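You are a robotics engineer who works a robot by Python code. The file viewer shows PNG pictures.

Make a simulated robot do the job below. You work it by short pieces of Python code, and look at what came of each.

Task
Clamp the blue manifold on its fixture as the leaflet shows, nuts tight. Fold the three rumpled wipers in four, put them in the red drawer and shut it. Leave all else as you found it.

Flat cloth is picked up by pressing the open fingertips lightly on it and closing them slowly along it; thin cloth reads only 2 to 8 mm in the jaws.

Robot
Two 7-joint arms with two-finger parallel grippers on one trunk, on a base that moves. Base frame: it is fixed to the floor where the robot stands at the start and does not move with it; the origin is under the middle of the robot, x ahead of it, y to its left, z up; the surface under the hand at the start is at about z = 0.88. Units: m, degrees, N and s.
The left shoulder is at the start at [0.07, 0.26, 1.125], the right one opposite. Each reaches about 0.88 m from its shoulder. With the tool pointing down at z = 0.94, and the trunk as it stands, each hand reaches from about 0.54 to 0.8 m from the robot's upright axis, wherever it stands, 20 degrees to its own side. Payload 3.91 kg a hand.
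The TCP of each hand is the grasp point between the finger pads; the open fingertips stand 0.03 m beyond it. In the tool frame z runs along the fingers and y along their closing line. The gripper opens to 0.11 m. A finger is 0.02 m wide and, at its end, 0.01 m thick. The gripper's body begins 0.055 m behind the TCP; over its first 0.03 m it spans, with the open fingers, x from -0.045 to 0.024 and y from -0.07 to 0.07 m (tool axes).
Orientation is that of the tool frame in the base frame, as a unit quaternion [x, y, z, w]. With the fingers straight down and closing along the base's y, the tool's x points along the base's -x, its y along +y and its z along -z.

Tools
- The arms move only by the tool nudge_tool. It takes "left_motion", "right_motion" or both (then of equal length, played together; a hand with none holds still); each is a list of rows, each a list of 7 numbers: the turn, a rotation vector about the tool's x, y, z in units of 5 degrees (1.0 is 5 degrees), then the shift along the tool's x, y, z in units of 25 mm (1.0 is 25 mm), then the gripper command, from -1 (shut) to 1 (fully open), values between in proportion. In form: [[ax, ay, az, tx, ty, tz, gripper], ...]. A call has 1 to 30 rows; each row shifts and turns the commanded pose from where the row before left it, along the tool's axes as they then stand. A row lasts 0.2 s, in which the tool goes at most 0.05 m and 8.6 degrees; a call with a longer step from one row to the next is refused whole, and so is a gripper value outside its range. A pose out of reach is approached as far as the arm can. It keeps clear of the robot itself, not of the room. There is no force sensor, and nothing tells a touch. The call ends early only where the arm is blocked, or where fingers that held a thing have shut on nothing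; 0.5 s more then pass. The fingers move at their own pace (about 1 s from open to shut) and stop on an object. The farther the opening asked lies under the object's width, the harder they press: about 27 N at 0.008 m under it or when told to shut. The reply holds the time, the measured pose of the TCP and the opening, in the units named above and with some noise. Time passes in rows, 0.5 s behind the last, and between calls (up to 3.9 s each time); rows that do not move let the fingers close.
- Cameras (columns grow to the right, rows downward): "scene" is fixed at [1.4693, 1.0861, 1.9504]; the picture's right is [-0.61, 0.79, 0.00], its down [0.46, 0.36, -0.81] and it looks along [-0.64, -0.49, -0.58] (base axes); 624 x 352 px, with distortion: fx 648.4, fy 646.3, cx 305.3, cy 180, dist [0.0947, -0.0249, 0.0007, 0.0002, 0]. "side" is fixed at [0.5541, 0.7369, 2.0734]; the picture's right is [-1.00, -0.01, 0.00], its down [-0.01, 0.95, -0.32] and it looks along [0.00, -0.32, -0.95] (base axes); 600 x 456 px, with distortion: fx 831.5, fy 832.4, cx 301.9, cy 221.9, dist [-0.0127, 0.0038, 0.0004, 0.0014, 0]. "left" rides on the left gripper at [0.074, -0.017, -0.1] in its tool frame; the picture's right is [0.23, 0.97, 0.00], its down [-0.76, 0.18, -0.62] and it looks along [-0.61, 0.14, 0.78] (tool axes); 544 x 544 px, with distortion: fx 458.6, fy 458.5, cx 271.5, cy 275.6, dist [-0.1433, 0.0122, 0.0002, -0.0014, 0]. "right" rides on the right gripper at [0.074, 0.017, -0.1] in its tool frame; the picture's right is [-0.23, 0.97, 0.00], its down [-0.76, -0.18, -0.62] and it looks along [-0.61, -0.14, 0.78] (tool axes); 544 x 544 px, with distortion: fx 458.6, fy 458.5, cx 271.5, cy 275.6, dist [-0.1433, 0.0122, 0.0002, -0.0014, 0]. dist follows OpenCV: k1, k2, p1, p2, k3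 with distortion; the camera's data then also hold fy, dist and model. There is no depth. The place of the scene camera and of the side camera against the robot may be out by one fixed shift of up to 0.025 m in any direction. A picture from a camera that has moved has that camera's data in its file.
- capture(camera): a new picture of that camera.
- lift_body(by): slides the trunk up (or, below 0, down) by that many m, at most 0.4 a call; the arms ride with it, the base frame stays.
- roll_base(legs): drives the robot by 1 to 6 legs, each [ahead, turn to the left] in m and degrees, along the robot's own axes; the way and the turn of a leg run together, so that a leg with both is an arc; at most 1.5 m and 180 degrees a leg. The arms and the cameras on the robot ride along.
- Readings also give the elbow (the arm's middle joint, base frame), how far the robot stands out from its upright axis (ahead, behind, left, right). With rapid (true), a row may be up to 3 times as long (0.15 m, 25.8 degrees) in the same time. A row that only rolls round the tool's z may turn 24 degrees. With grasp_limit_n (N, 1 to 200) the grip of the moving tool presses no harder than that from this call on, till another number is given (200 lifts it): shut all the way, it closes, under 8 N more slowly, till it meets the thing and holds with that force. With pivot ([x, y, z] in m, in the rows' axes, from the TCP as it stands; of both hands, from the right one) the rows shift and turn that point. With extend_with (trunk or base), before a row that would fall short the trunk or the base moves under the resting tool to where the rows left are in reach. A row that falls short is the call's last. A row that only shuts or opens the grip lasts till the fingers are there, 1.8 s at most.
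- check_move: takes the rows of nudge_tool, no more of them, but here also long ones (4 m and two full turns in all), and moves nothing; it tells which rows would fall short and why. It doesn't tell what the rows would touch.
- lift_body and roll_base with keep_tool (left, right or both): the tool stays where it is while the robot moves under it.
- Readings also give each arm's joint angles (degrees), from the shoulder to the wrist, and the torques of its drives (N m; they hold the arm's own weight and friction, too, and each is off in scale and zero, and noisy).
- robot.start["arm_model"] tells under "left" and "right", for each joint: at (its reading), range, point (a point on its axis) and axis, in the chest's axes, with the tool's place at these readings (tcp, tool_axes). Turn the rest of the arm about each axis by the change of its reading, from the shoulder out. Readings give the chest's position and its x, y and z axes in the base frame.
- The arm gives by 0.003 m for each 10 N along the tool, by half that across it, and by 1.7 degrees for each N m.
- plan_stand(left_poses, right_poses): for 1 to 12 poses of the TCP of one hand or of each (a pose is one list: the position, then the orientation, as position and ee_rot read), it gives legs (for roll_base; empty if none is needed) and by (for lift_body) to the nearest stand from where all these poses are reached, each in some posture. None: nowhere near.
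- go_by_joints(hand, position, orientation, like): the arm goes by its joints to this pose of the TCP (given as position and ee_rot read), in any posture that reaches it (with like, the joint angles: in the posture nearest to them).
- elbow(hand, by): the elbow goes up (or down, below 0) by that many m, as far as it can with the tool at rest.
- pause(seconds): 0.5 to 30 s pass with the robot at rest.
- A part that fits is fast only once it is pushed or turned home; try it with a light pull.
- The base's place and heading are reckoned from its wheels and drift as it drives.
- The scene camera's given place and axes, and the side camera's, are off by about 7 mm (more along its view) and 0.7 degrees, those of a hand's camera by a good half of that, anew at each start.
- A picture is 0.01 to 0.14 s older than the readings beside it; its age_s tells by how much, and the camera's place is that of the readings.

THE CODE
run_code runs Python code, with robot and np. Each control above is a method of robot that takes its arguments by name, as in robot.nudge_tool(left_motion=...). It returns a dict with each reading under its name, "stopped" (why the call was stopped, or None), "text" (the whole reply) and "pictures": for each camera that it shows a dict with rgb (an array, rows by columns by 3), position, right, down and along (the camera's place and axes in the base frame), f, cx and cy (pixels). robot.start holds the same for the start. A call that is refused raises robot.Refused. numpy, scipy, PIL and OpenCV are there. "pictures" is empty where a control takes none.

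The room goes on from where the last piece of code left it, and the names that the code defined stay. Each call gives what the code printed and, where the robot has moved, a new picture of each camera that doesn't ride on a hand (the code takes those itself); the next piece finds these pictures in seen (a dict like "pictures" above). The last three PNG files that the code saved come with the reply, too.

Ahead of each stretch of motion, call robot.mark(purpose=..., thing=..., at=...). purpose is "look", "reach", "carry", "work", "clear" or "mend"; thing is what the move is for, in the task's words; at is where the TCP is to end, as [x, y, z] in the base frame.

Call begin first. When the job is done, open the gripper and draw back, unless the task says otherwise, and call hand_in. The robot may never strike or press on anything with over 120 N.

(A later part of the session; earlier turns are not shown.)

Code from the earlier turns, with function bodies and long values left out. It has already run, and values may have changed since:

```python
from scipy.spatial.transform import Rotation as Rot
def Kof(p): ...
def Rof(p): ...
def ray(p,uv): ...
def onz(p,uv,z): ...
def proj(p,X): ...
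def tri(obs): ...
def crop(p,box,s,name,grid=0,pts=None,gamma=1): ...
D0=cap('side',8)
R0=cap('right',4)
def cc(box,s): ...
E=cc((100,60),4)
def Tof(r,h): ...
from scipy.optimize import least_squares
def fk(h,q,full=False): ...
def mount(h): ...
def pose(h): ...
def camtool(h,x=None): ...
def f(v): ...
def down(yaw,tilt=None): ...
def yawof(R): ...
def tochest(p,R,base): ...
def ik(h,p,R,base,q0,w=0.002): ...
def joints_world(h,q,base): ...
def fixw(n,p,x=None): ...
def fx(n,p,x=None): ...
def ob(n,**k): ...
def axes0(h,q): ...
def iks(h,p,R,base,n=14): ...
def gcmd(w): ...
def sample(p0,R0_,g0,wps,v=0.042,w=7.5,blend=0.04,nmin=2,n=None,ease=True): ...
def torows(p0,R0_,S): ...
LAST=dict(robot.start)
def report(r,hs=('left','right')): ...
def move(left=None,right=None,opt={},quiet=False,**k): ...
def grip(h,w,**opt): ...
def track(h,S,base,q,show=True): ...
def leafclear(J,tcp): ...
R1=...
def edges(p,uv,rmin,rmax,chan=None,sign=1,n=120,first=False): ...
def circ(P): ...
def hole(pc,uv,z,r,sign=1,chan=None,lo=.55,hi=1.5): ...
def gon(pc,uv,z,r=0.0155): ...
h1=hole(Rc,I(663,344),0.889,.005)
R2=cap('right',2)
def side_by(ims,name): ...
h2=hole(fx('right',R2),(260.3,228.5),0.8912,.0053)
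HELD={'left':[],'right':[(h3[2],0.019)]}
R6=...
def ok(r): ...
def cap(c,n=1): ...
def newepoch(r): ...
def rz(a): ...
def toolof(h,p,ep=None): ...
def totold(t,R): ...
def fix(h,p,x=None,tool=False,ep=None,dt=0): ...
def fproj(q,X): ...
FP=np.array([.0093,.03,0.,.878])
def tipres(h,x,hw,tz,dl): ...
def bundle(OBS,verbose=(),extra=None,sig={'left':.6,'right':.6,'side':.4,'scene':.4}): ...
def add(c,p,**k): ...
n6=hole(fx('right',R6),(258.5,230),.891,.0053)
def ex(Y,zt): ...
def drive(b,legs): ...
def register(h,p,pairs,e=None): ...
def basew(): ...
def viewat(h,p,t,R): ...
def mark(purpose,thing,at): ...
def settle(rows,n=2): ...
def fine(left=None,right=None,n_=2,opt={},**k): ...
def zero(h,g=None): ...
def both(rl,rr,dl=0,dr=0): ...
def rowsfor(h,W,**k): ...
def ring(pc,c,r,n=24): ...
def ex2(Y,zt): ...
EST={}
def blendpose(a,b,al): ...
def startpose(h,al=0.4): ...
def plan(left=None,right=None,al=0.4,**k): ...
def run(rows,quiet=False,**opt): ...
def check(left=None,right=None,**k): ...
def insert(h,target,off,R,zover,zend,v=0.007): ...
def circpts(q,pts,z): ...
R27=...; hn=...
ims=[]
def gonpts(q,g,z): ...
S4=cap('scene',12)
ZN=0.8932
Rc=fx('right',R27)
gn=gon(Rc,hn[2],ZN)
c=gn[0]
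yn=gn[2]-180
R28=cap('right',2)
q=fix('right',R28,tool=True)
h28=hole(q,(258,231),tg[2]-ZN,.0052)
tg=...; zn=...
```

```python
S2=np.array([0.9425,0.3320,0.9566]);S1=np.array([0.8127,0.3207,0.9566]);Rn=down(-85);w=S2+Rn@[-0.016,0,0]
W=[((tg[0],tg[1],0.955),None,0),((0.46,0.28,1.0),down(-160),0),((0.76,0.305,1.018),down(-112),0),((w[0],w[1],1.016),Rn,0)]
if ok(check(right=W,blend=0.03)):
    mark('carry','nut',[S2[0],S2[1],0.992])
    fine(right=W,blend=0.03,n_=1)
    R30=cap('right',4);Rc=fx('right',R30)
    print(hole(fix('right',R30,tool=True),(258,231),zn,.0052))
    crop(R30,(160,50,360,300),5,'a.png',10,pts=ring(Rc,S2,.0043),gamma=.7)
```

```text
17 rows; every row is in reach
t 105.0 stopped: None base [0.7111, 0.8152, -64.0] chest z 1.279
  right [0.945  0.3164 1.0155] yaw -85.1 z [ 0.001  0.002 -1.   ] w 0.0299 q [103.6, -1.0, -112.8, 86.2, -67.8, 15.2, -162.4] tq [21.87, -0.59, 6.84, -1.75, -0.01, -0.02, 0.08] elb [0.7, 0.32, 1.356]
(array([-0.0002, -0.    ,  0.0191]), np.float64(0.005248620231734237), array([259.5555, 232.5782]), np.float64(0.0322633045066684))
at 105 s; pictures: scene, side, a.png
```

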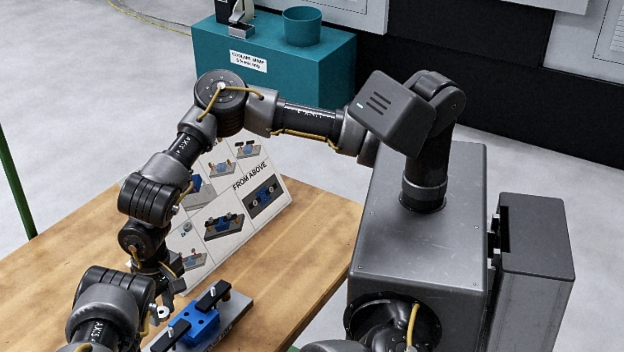

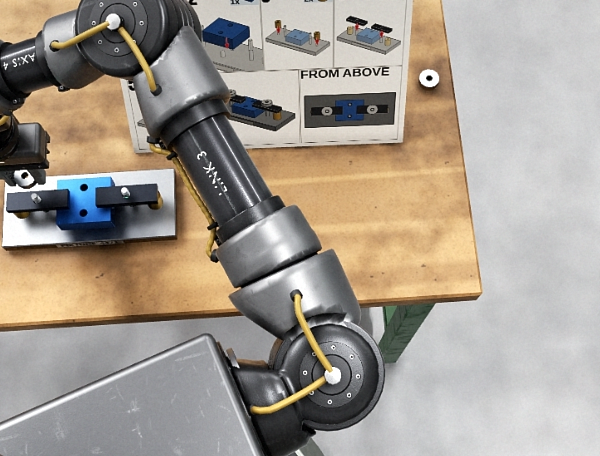

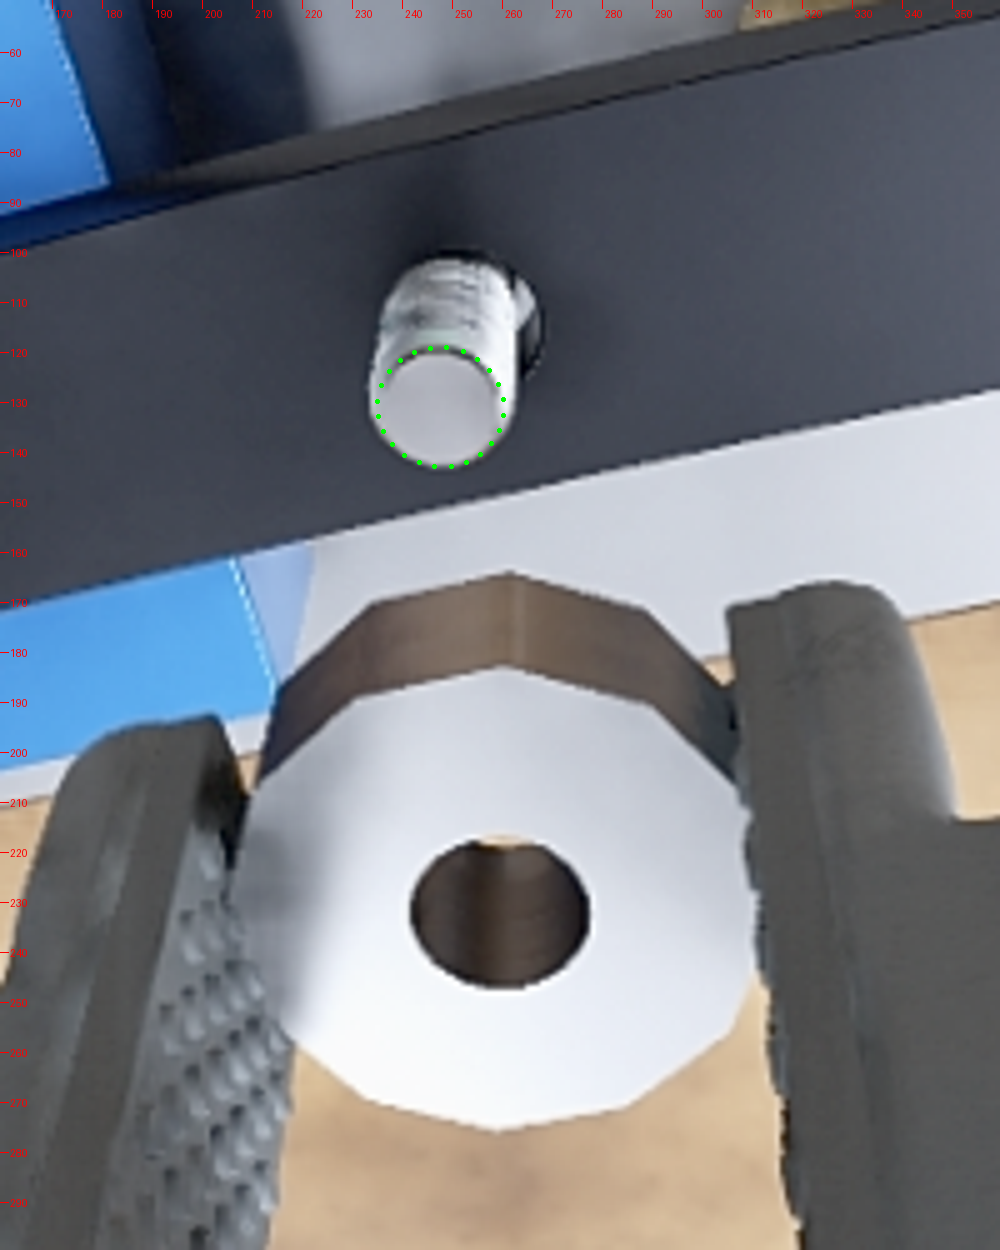

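```python
offn=np.array([-0.0002,0,0.035]);t=S2-Rn@[-0.0002,0,0]
fine(right=[((t[0],t[1],1.003),Rn,0),((t[0],t[1],0.9955),Rn,0)],v=0.015,n_=2,blend=0.005)
p,Q=pose('right');err=(p+Q@offn-S2);print(err)
rows,S=plan(right=[((t[0],t[1],0.994),Rn,0),((t[0],t[1],0.9875),Rn,0)],v=0.003,al=.8,blend=.001);run(rows)
p,Q=pose('right');print(p+Q@offn-S2,EST['right'][0])
R31=cap('right',3);print(hole(fix('right',R31,tool=True),(258,231),zn,.0052))
crop(R31,(160,100,360,300),4,'a.png',10,gamma=.7)
```

```text
t 106.2 stopped: None base [0.7111, 0.8152, -63.9] chest z 1.279
  right [0.9434 0.3317 0.9947] yaw -85.1 z [-0.     0.002 -1.   ] w 0.0299 q [101.5, -1.4, -113.0, 88.4, -67.0, 12.2, -159.8] tq [22.2, -0.05, 6.65, -1.19, 0.14, -0.06, 0.1] elb [0.704, 0.319, 1.342]
[ 0.0009 -0.0004  0.0031]
t 107.5 stopped: None base [0.7111, 0.8152, -63.9] chest z 1.279
  right [0.9421 0.3325 0.9879] yaw -85.1 z [-0.     0.002 -1.   ] w 0.0299 q [100.8, -1.4, -113.3, 88.5, -66.6, 11.5, -159.7] tq [21.37, -1.25, 6.44, -1.55, 0.24, -0.11, 0.05] elb [0.704, 0.319, 1.338]
[-0.0004  0.0004 -0.0037] [0.9425 0.3322 0.9875]
(array([-0.0002, -0.    ,  0.0191]), np.float64(0.005260453598321304), array([259.5808, 232.5126]), np.float64(0.028106962306458875))
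at 108 s; pictures: scene, side, a.png
```

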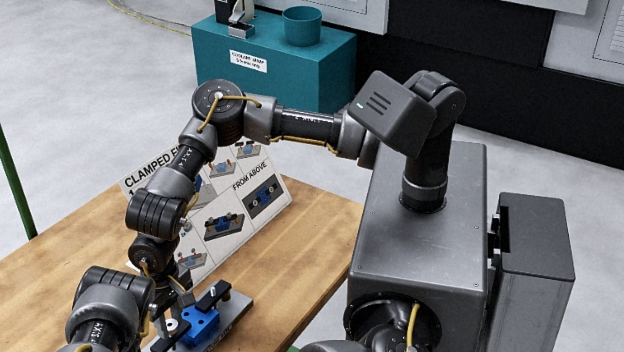

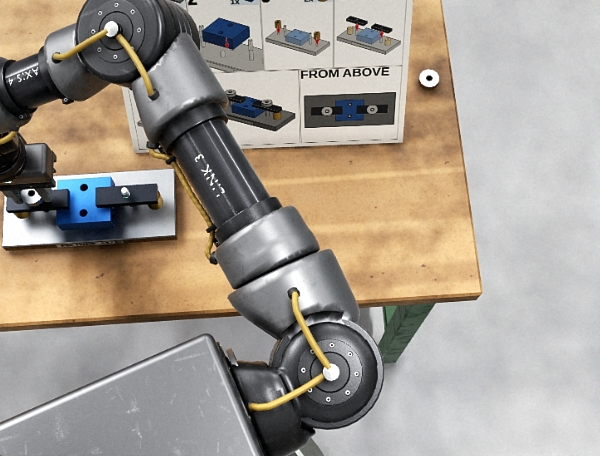

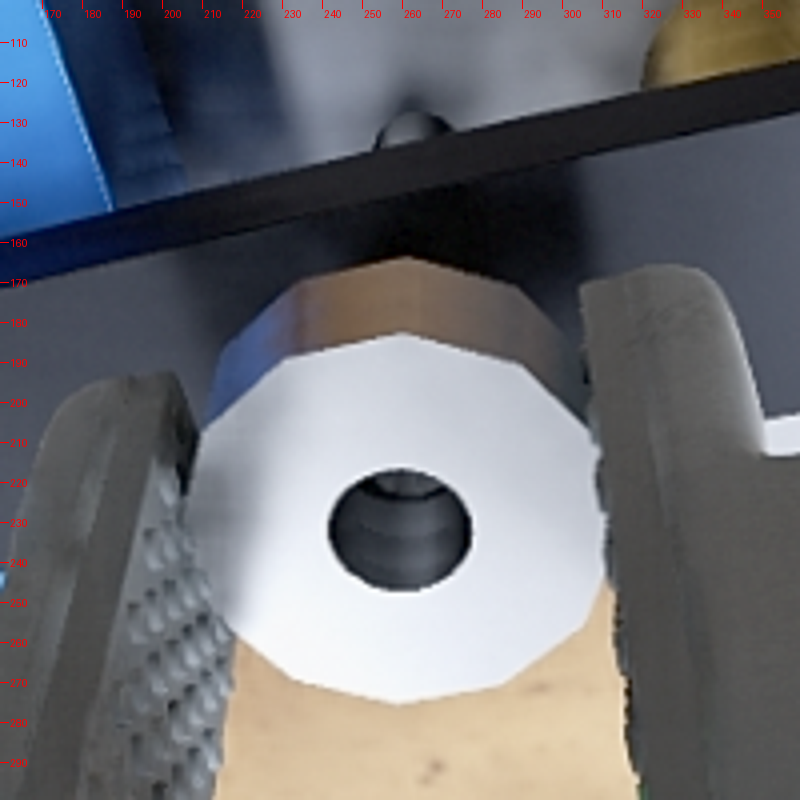

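```python
mark('work','nut',[S2[0],S2[1],0.972])
def st(h='right'):
    p,Q=pose(h);e=EST.get(h,(p,Q));print('  meas z %.4f cmd z %.4f  xy err %s  yaw lag %.1f'%(p[2],e[0][2],(p-e[0])[:2].round(4),np.degrees(Rot.from_matrix(Q.T@e[1]).as_rotvec()[2])));return p[2]-e[0][2]
for i in range(4):
    r=run({'right':[[0,0,0,0,0,0.08,-1],[0,0,0,0,0,0.08,-1]]})
    if r['stopped'] or st()>0.0013: break
R32=cap('right',3);print(hole(fix('right',R32,tool=True),(258,231),zn,.0052))
crop(R32,(160,100,360,300),4,'a.png',10,gamma=.7)
```

```text
t 108.3 stopped: None base [0.7111, 0.8152, -63.9] chest z 1.279
  right [0.9428 0.3323 0.9835] yaw -85.1 z [-0.     0.002 -1.   ] w 0.0299 q [100.3, -1.5, -113.6, 88.1, -66.4, 11.2, -159.9] tq [22.24, -0.89, 6.54, -1.4, 0.16, -0.12, 0.09] elb [0.705, 0.319, 1.335]
  meas z 0.9835 cmd z 0.9835  xy err [0.0003 0.0001]  yaw lag -0.1
t 108.9 stopped: None base [0.7111, 0.8152, -64.0] chest z 1.279
  right [0.9424 0.332  0.9802] yaw -85.1 z [-0.002  0.002 -1.   ] w 0.0299 q [100.0, -1.6, -113.9, 87.9, -66.3, 11.0, -160.1] tq [21.54, -1.78, 6.87, -1.46, 0.45, -0.21, 0.16] elb [0.706, 0.319, 1.332]
  meas z 0.9802 cmd z 0.9795  xy err [-0.0001 -0.0002]  yaw lag -0.1
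t 109.5 stopped: None base [0.7111, 0.8152, -64.0] chest z 1.2792
  right [0.9423 0.3321 0.9799] yaw -85.4 z [ 0.001 -0.    -1.   ] w 0.0296 q [99.9, -1.6, -113.9, 87.7, -66.2, 10.8, -159.9] tq [17.2, -1.27, 5.13, -0.69, 0.46, -0.15, -0.03] elb [0.706, 0.319, 1.332]
  meas z 0.9799 cmd z 0.9755  xy err [-0.0002 -0.0001]  yaw lag -0.4
(array([-0.0002,  0.    ,  0.0191]), np.float64(0.00527877491535547), array([259.6848, 232.6009]), np.float64(0.024248498367903087))
at 109 s; pictures: scene, side, a.png
```

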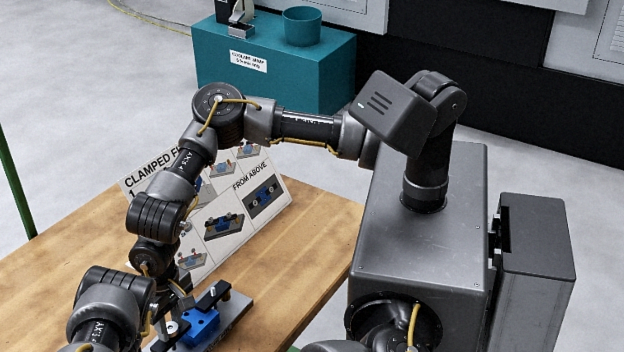

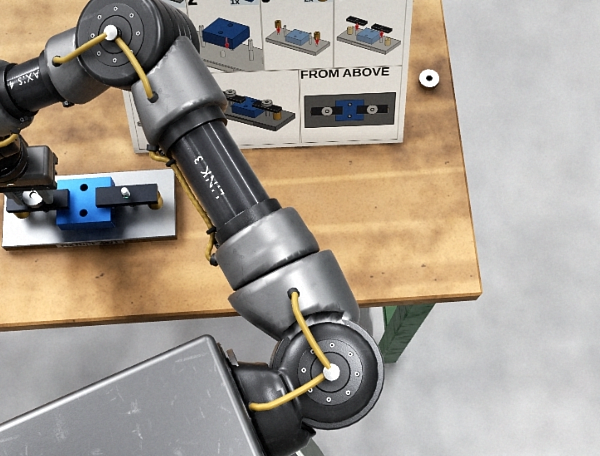

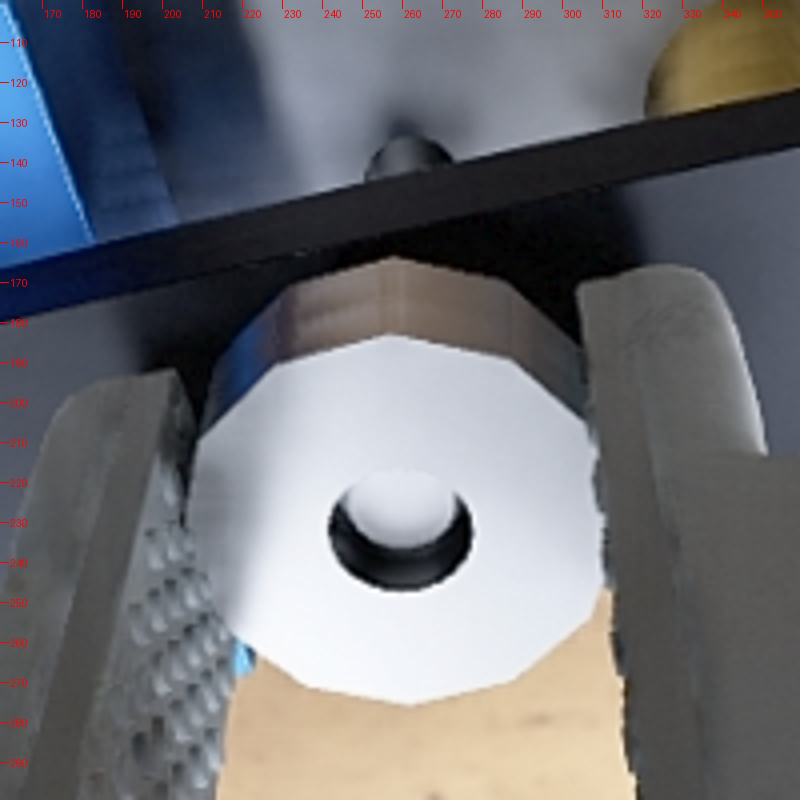

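```python
def roll(deg,g=-1,step=23.5):
    n=int(np.ceil(abs(deg)/step));return [[0,0,deg/n/5,0,0,0,g]]*n
r=run({'right':roll(160)});st()
R33=cap('right',3);print(hole(fix('right',R33,tool=True),(258,231),zn,.0052))
crop(R33,(100,20,430,350),3,'a.png',20,gamma=.7)
```

```text
t 111.4 stopped: None base [0.7111, 0.8152, -63.9] chest z 1.2793
  right [0.9422 0.3322 0.9788] yaw 115.3 z [ 0.002 -0.004 -1.   ] w 0.029 q [98.3, -1.1, -111.3, 87.3, -68.9, 9.1, -1.6] tq [18.09, -2.07, 5.45, -0.74, 0.33, -0.09, 0.16] elb [0.704, 0.316, 1.322]
  meas z 0.9788 cmd z 0.9755  xy err [-0.0003 -0.    ]  yaw lag 0.3
(array([-0.0004, -0.0001,  0.0191]), np.float64(0.005311288789803757), array([259.5287, 233.1764]), np.float64(0.0695471408649357))
at 111 s; pictures: scene, side, a.png
```

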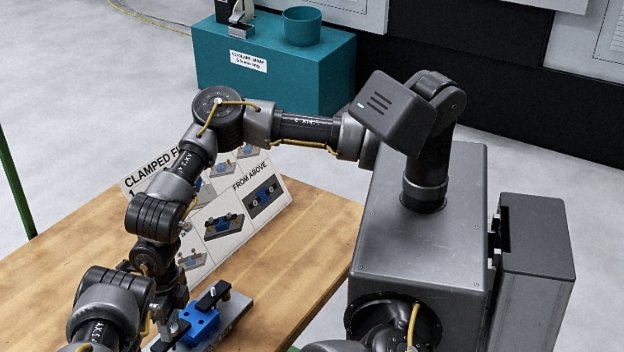

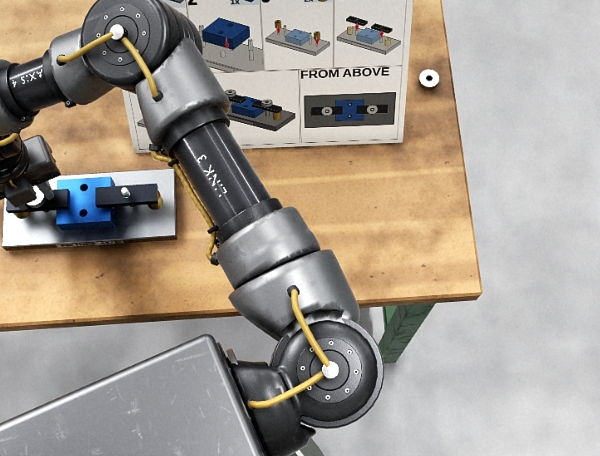

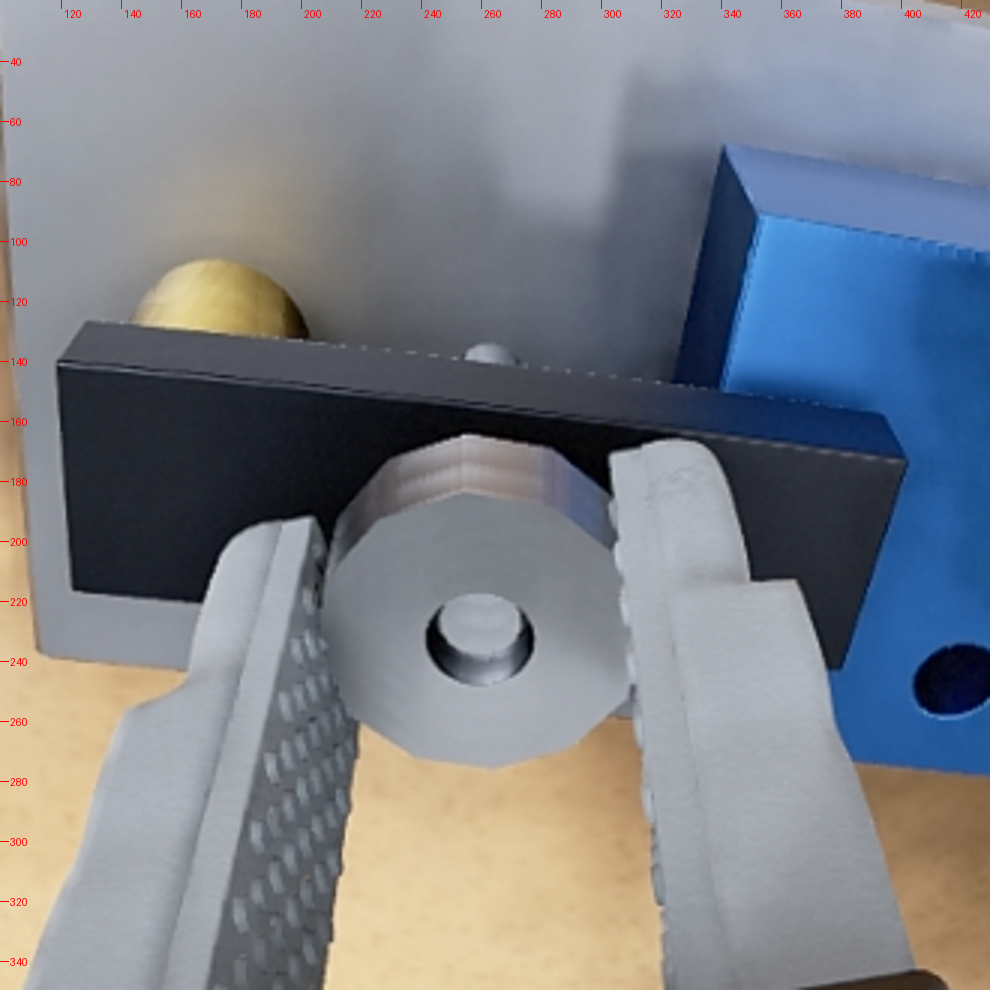

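```python
r=run({'right':roll(162)});st()
R34=cap('right',3);q=fix('right',R34,tool=True);print(hole(q,(258,231),zn,.0052))
crop(R34,(100,20,430,350),3,'a.png',20,gamma=.7)
```

```text
t 113.4 stopped: None base [0.7111, 0.8152, -63.9] chest z 1.2824
  right [0.9425 0.3322 0.9783] yaw -46.8 z [-0.003 -0.002 -1.   ] w 0.029 q [95.5, -0.6, -107.6, 86.0, -73.0, 6.7, 158.6] tq [19.71, -1.4, 6.38, -0.54, 0.49, -0.36, 0.11] elb [0.702, 0.313, 1.3091]
  meas z 0.9783 cmd z 0.9755  xy err [0. 0.]  yaw lag 0.2
(array([-0.0003, -0.    ,  0.0191]), np.float64(0.005303788390197175), array([259.6342, 232.8439]), np.float64(0.06576244865257085))
at 113 s; pictures: scene, side, a.png
```

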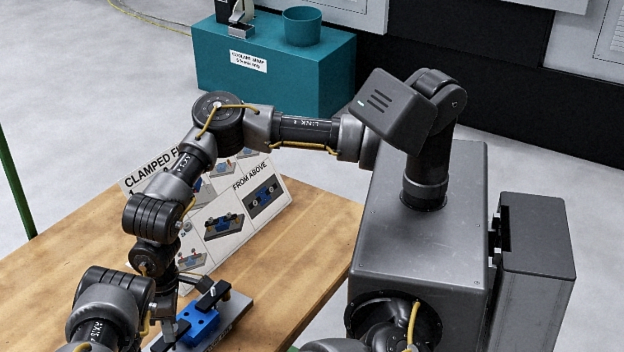

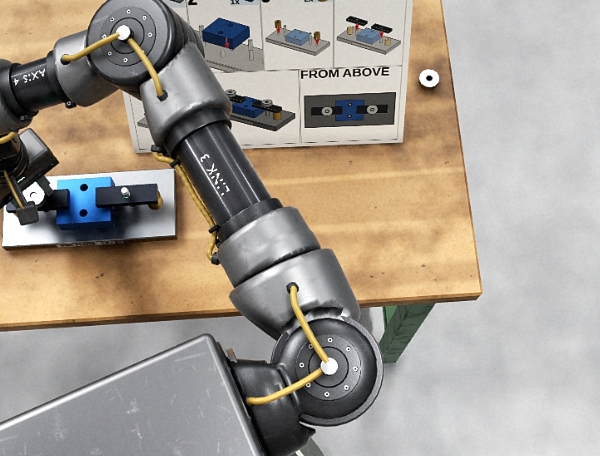

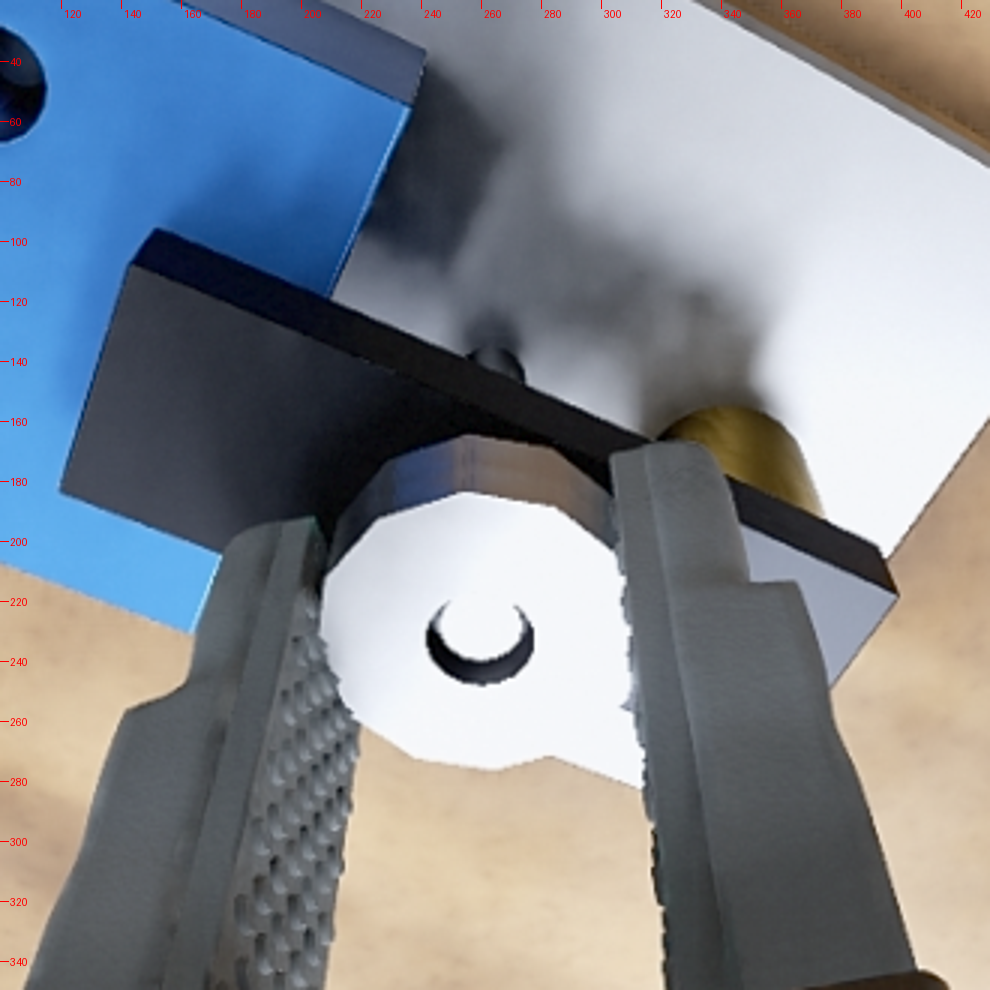

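```python
GO=gcmd(0.044)
def nuttop(p):
    """height of the nut's top from the pixel of its bore and the known stud axis"""
    q=fx('right',p);best=[]
    tz_=toolof('right',p)[0][2]
    h=hole(q,proj(q,[*SC[:2],NT[0]]),NT[0],.0052,lo=.8,hi=1.25)
    d=ray(q,h[2])[0];o=q['position'];s=((SC[:2]-o[:2])@d[:2])/(d[:2]@d[:2]);return (o+s*d)[2],h[3]
SC=S2;NT=[0.959]
print(nuttop(R34))
r=run({'right':[[0,0,0,0,0,0,GO]]+roll(-322,GO)+[[0,0,0,0,0,0,-1]]});st()
Ra=cap('right',2);print(nuttop(Ra))
if not r['stopped']:
    r=run({'right':roll(322)});st()
Rb=cap('right',3);NT[0]=0.9575;print(nuttop(Rb))
side_by([crop(Ra,(160,100,360,300),4,None,20,gamma=.8),crop(Rb,(160,100,360,300),4,None,20,gamma=.8)],'a.png')
```

```text
(np.float64(0.9592660727836589), np.float64(0.07058024192871598))
t 118.4 stopped: None base [0.7111, 0.8152, -64.0] chest z 1.2792
  right [0.9424 0.3325 0.9754] yaw -84.8 z [-0.006 -0.002 -1.   ] w 0.0302 q [108.7, -7.1, -130.3, 90.7, -47.5, 18.1, -152.1] tq [21.65, 0.23, 5.42, -2.41, 0.31, -0.22, 0.11] elb [0.727, 0.345, 1.379]
  meas z 0.9754 cmd z 0.9755  xy err [-0.      0.0003]  yaw lag 0.2
(np.float64(0.9592298597086653), np.float64(0.0673291264645581))
t 121.7 stopped: None base [0.7111, 0.8152, -63.9] chest z 1.2791
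  right [0.9423 0.3322 0.9746] yaw -46.9 z [ 0.001 -0.002 -1.   ] w 0.029 q [96.4, -0.6, -109.1, 86.9, -71.2, 7.3, 159.6] tq [23.56, -0.99, 7.49, -1.69, 0.16, -0.37, 0.09] elb [0.702, 0.313, 1.311]
  meas z 0.9746 cmd z 0.9755  xy err [-0.0001 -0.    ]  yaw lag 0.1
(np.float64(0.9582788327363226), np.float64(0.04400881598848067))
at 122 s; pictures: scene, side, a.png
```

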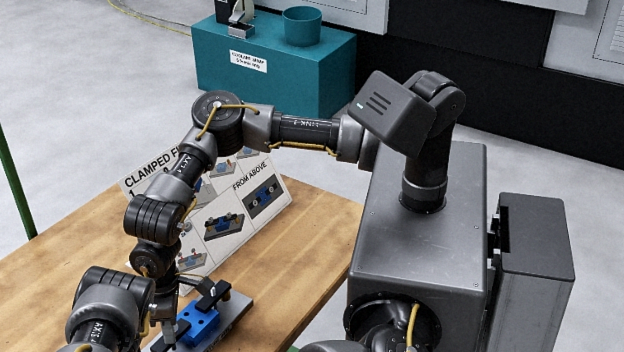

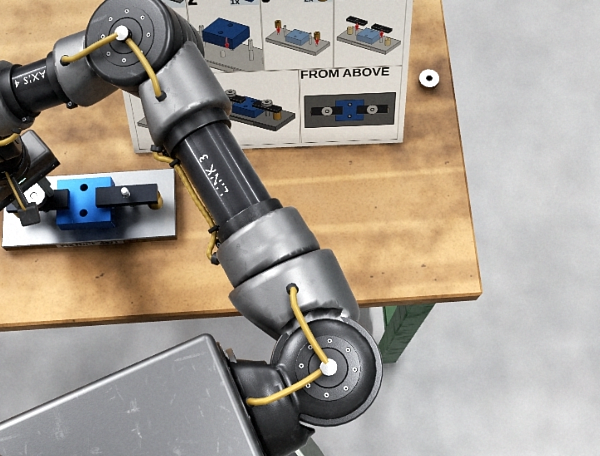

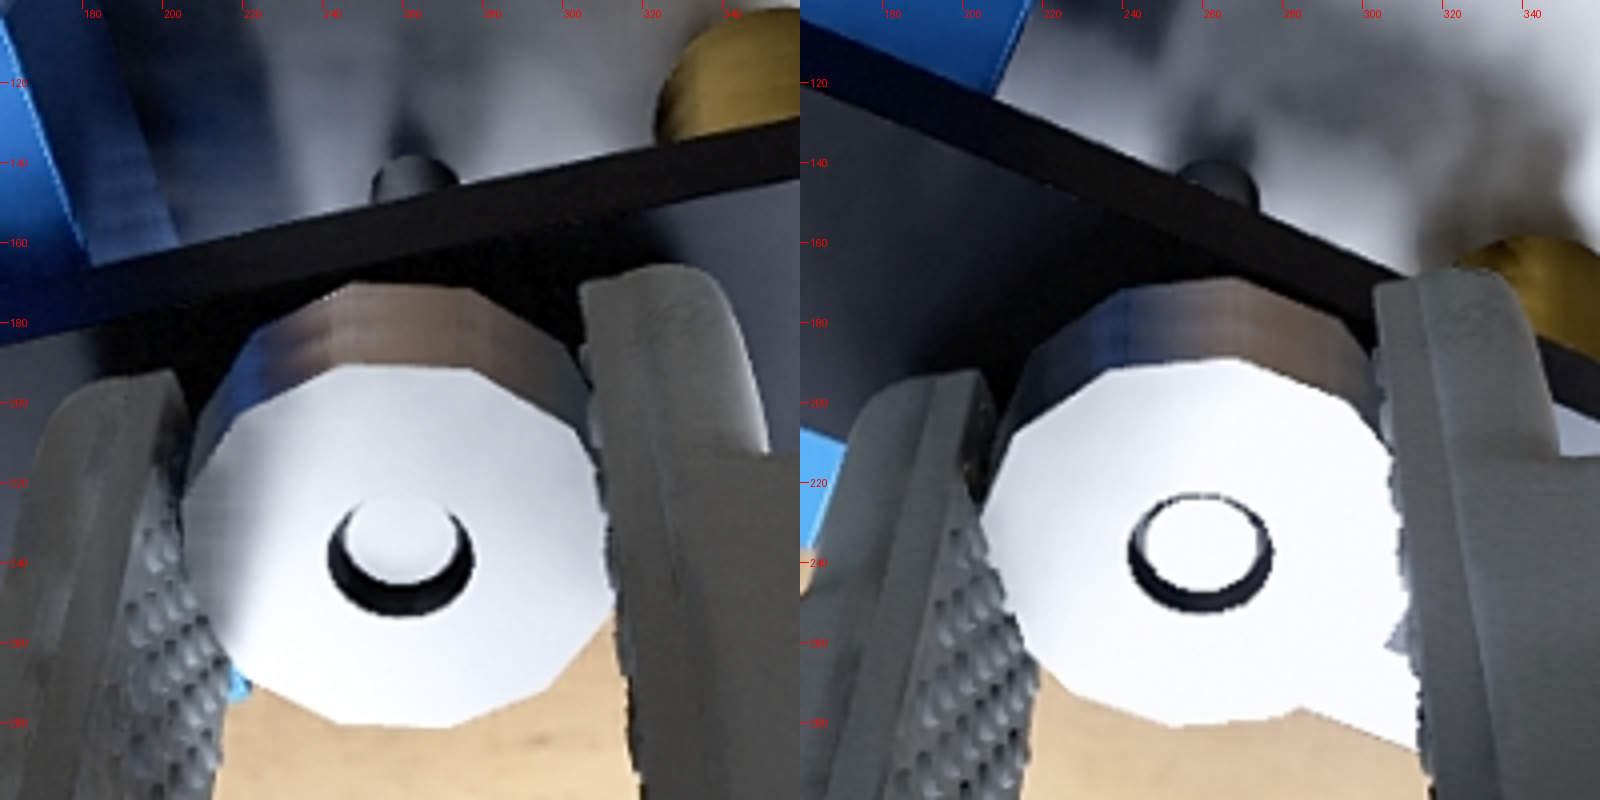

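```python
def back(deg=322): return run({'right':[[0,0,0,0,0,0,GO]]+roll(-deg,GO)+[[0,0,0,0,0,0,-1]]},quiet=True)
ims=[]
for k in range(2):
    r=back()
    if r['stopped']: break
    r=run({'right':roll(322)});st()
    Rb=cap('right',3);NT[0]-=0.0012;print('nut top',nuttop(Rb));ims.append(crop(Rb,(160,100,360,300),4,None,20,gamma=1.5))
    if r['stopped'] or r['right_joint torques'][6]>0.35: break
side_by(ims,'a.png')
```

```text
t 129.5 stopped: None base [0.7111, 0.8152, -63.9] chest z 1.2791
  right [0.9423 0.3323 0.975 ] yaw -46.7 z [-0.    -0.002 -1.   ] w 0.029 q [95.3, -0.3, -107.1, 86.3, -73.3, 6.2, 158.7] tq [23.8, -0.55, 7.6, -1.09, 0.2, -0.41, 0.08] elb [0.701, 0.312, 1.305]
  meas z 0.9750 cmd z 0.9755  xy err [-0.0002  0.0001]  yaw lag 0.3
nut top (np.float64(0.9572151108776914), np.float64(0.06249362230543055))
t 137.4 stopped: None base [0.7111, 0.8152, -63.9] chest z 1.2769
  right [0.9425 0.3321 0.9751] yaw -46.8 z [ 0.001 -0.002 -1.   ] w 0.029 q [97.1, -0.6, -109.5, 87.2, -70.8, 7.8, 159.9] tq [21.89, -1.18, 7.63, -0.47, 0.11, 0.39, 0.03] elb [0.702, 0.314, 1.313]
  meas z 0.9751 cmd z 0.9755  xy err [-0.     -0.0001]  yaw lag 0.2
nut top (np.float64(0.9557947900455697), np.float64(0.026594511371116035))
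at 137 s; pictures: scene, side, a.png
```

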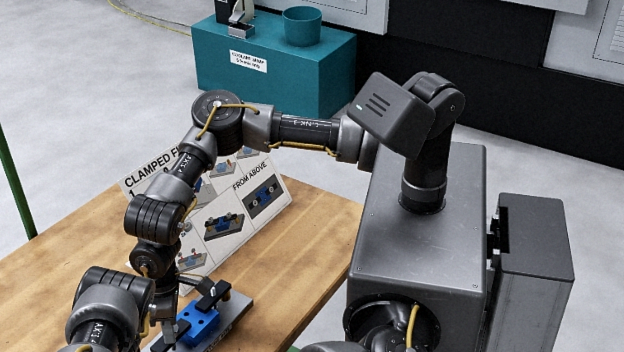

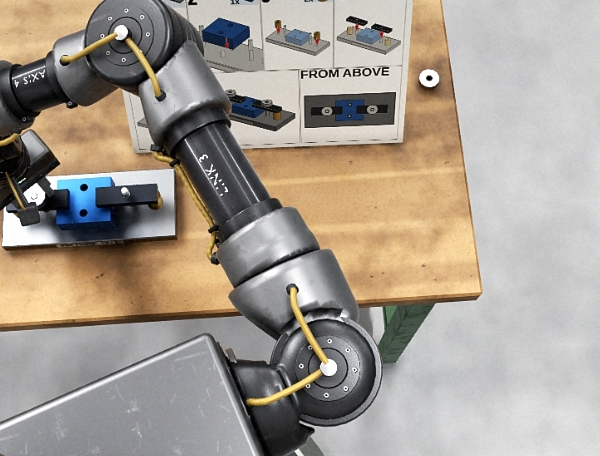

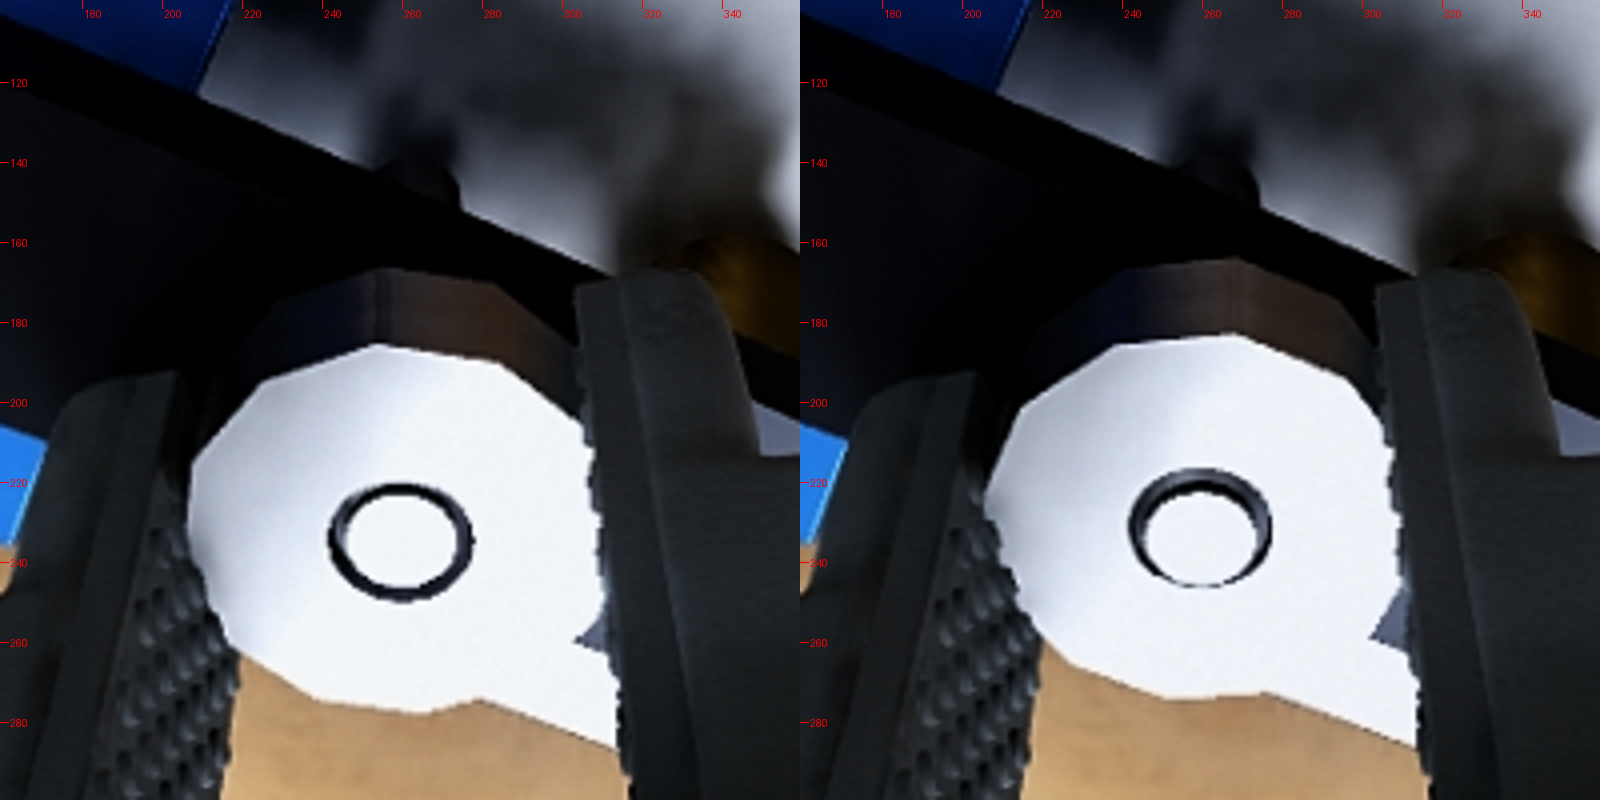

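```python
def tq(): return LAST['right_joint torques'][6]
def stroke(parts,lim=0.33):
    tot=0
    for d in parts:
        r=run({'right':roll(d)},quiet=True);tot+=d;print('turned',tot,'tq7',tq(),'w',r['right_grip_width'],'q7',r['right_joint angles'][6],end='');st()
        if r['stopped'] or tq()>lim: return False,tot
    return True,tot
r=back();free,tot=stroke([322])
Rb=cap('right',3);NT[0]-=0.0013;print('nut top',nuttop(Rb));ims=[crop(Rb,(160,100,360,300),4,None,20,gamma=1.2)]
if free:
    r=back();free,tot=stroke([140,70,56,56])
    Rb=cap('right',3);NT[0]-=0.0010;print('nut top',nuttop(Rb));ims.append(crop(Rb,(160,100,360,300),4,None,20,gamma=1.2))
side_by(ims,'a.png')
```

```text
turned 322 tq7 0.63 w 0.029 q7 159.2  meas z 0.9765 cmd z 0.9755  xy err [-0.0003  0.    ]  yaw lag 0.6
nut top (np.float64(0.9548678150892748), np.float64(0.06585806890319415))
at 145 s; pictures: scene, side, a.png
```

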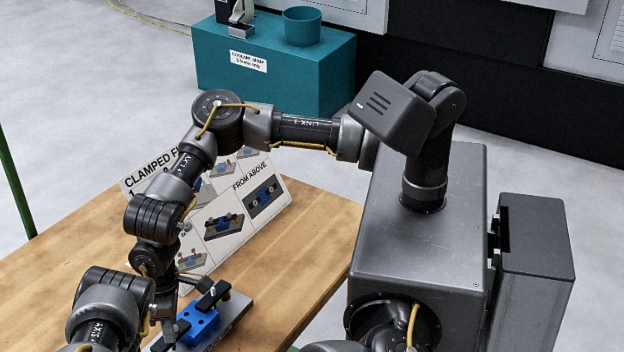

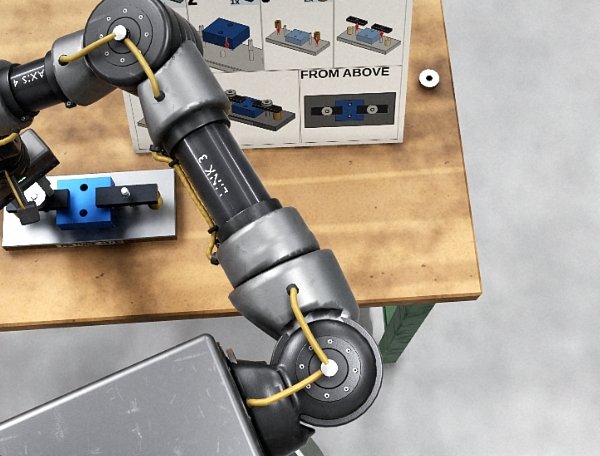

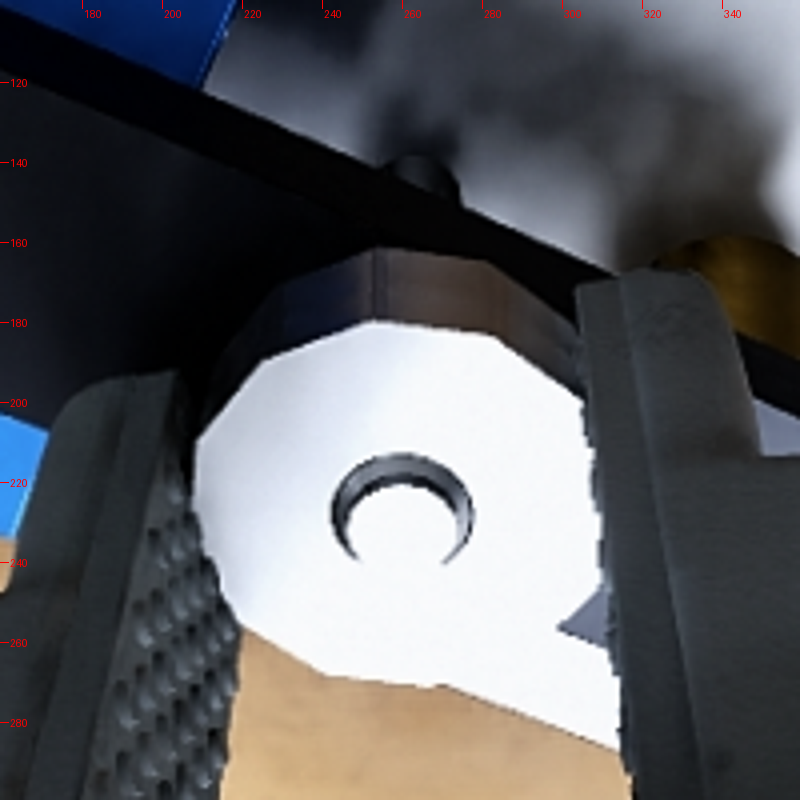

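```python
def nutang(p,z):
    q=fx('right',p);uv=proj(q,[*SC[:2],z]);X_=np.array([*SC[:2],z]);rp=.0155*q['f']/np.linalg.norm(X_-q['position'])
    e=edges(q,uv,.6*rp,1.15*rp,[1,1,1],-1,n=240);e=e[(e[:,1]<uv[1]-22)];P=onz(q,e[:,:2],z)[:,:2];best=None
    for a0 in(0,7,15,22):
        def f(v):
            d=P-v[:2];a=np.radians(v[2]+30*np.arange(12));return np.r_[((d@np.array([np.cos(a),np.sin(a)])).max(1)-.01555)*1000,(v[:2]-SC[:2])*300]
        s=least_squares(f,[*SC[:2],a0],loss='cauchy',f_scale=.08,x_scale=[.001,.001,3])
        if best is None or s.cost<best.cost:best=s
    return round(best.x[2]%30,1),round(float(np.median(np.abs(best.fun))),3)
NT[0]=0.9546
print('before',nutang(Rb,NT[0]))
r=back(200);Rc_=cap('right',2);print('regripped',nutang(Rc_,NT[0]),tq(),yawof(pose('right')[1]));ims=[crop(Rc_,(160,120,360,300),2.2,None,gamma=1.2)]
for i in range(3):
    stroke([20]);p=cap('right',2);print('   nut angle',nutang(p,NT[0]));ims.append(crop(p,(160,120,360,300),2.2,None,gamma=1.2))
side_by(ims,'a.png')
```

```text
before (np.float64(22.8), 0.017)
regripped (np.float64(22.8), 0.062) 0.21 153.25695598305794
turned 20 tq7 0.48 w 0.029 q7 -13.9  meas z 0.9764 cmd z 0.9755  xy err [-0.0006  0.0005]  yaw lag 0.6
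   nut angle (np.float64(21.7), 0.373)
turned 20 tq7 0.32 w 0.0313 q7 4.0  meas z 0.9760 cmd z 0.9755  xy err [-0.0006  0.0008]  yaw lag 0.9
   nut angle (np.float64(22.4), 0.218)
turned 20 tq7 -0.02 w 0.0296 q7 23.1  meas z 0.9758 cmd z 0.9755  xy err [-0.0003  0.0003]  yaw lag -0.0
   nut angle (np.float64(22.4), 0.506)
at 151 s; pictures: scene, side, a.png
```

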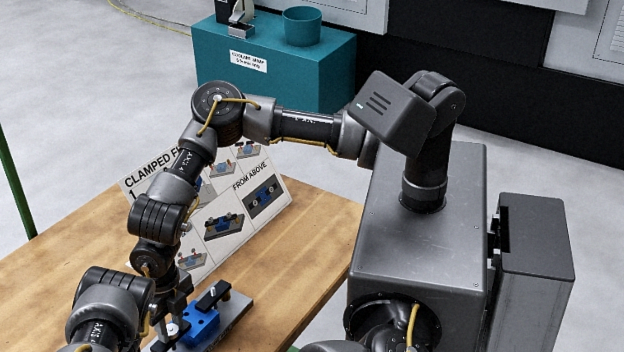

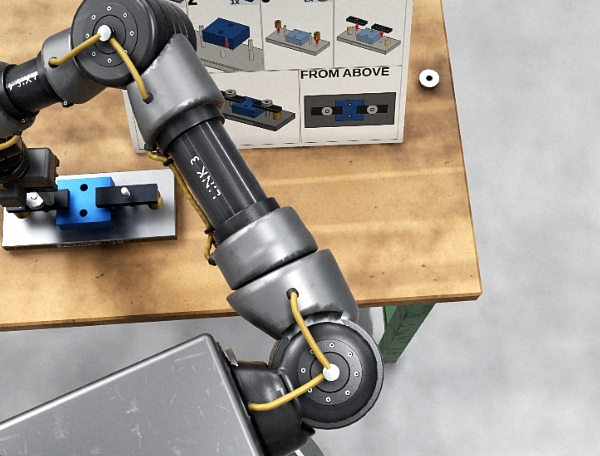

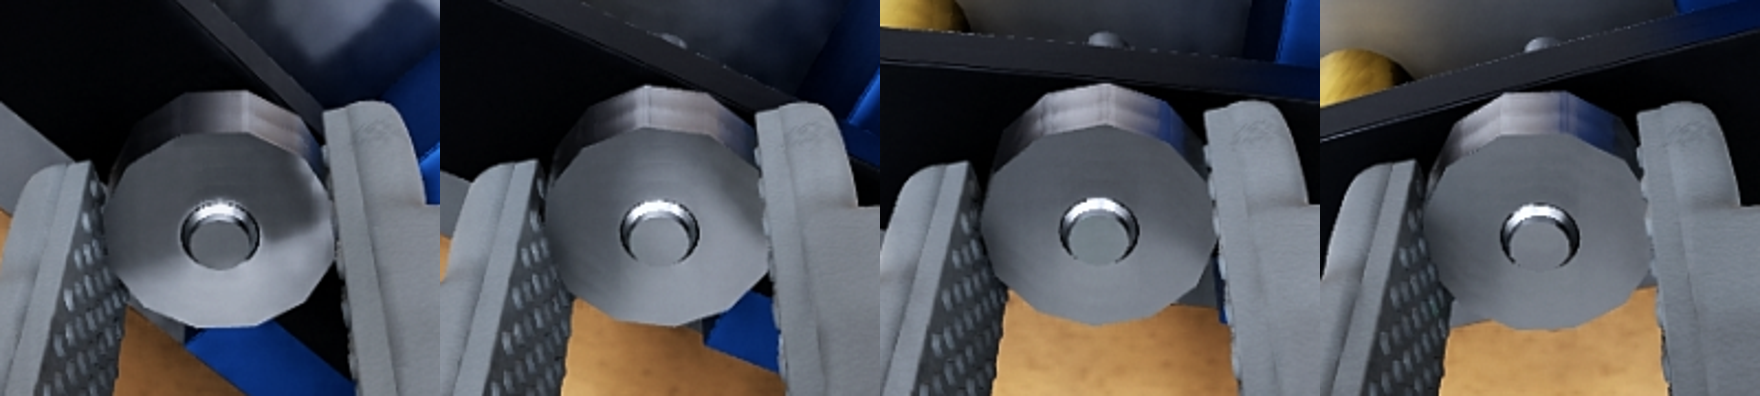

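```python
R35=cap('right',8)
crop(R35,(190,140,330,290),8,'a.png',10,gamma=.6)
crop(R35,(60,60,460,300),4,'b.png',10,gamma=.5)
q=fx('right',R35)
for z in(0.9525,0.9535,0.9545,0.9555):
    uv=proj(q,[*SC[:2],z]);print(z,gon(q,uv,z))
```

```text
0.9525 (array([0.9425, 0.3336]), np.float64(0.01572105100470233), np.float64(21.4415771995074), np.float64(0.4478716519725999))
0.9535 (array([0.9424, 0.333 ]), np.float64(0.015598165129123997), np.float64(21.476928503400416), np.float64(0.42714309734384787))
0.9545 (array([0.9422, 0.3324]), np.float64(0.015470131595168846), np.float64(21.482854073568294), np.float64(0.4208653910206034))
0.9555 (array([0.9421, 0.3317]), np.float64(0.01532160117286253), np.float64(21.55013474113362), np.float64(0.4082444047549313))
at 151 s; pictures: a.png, b.png
```

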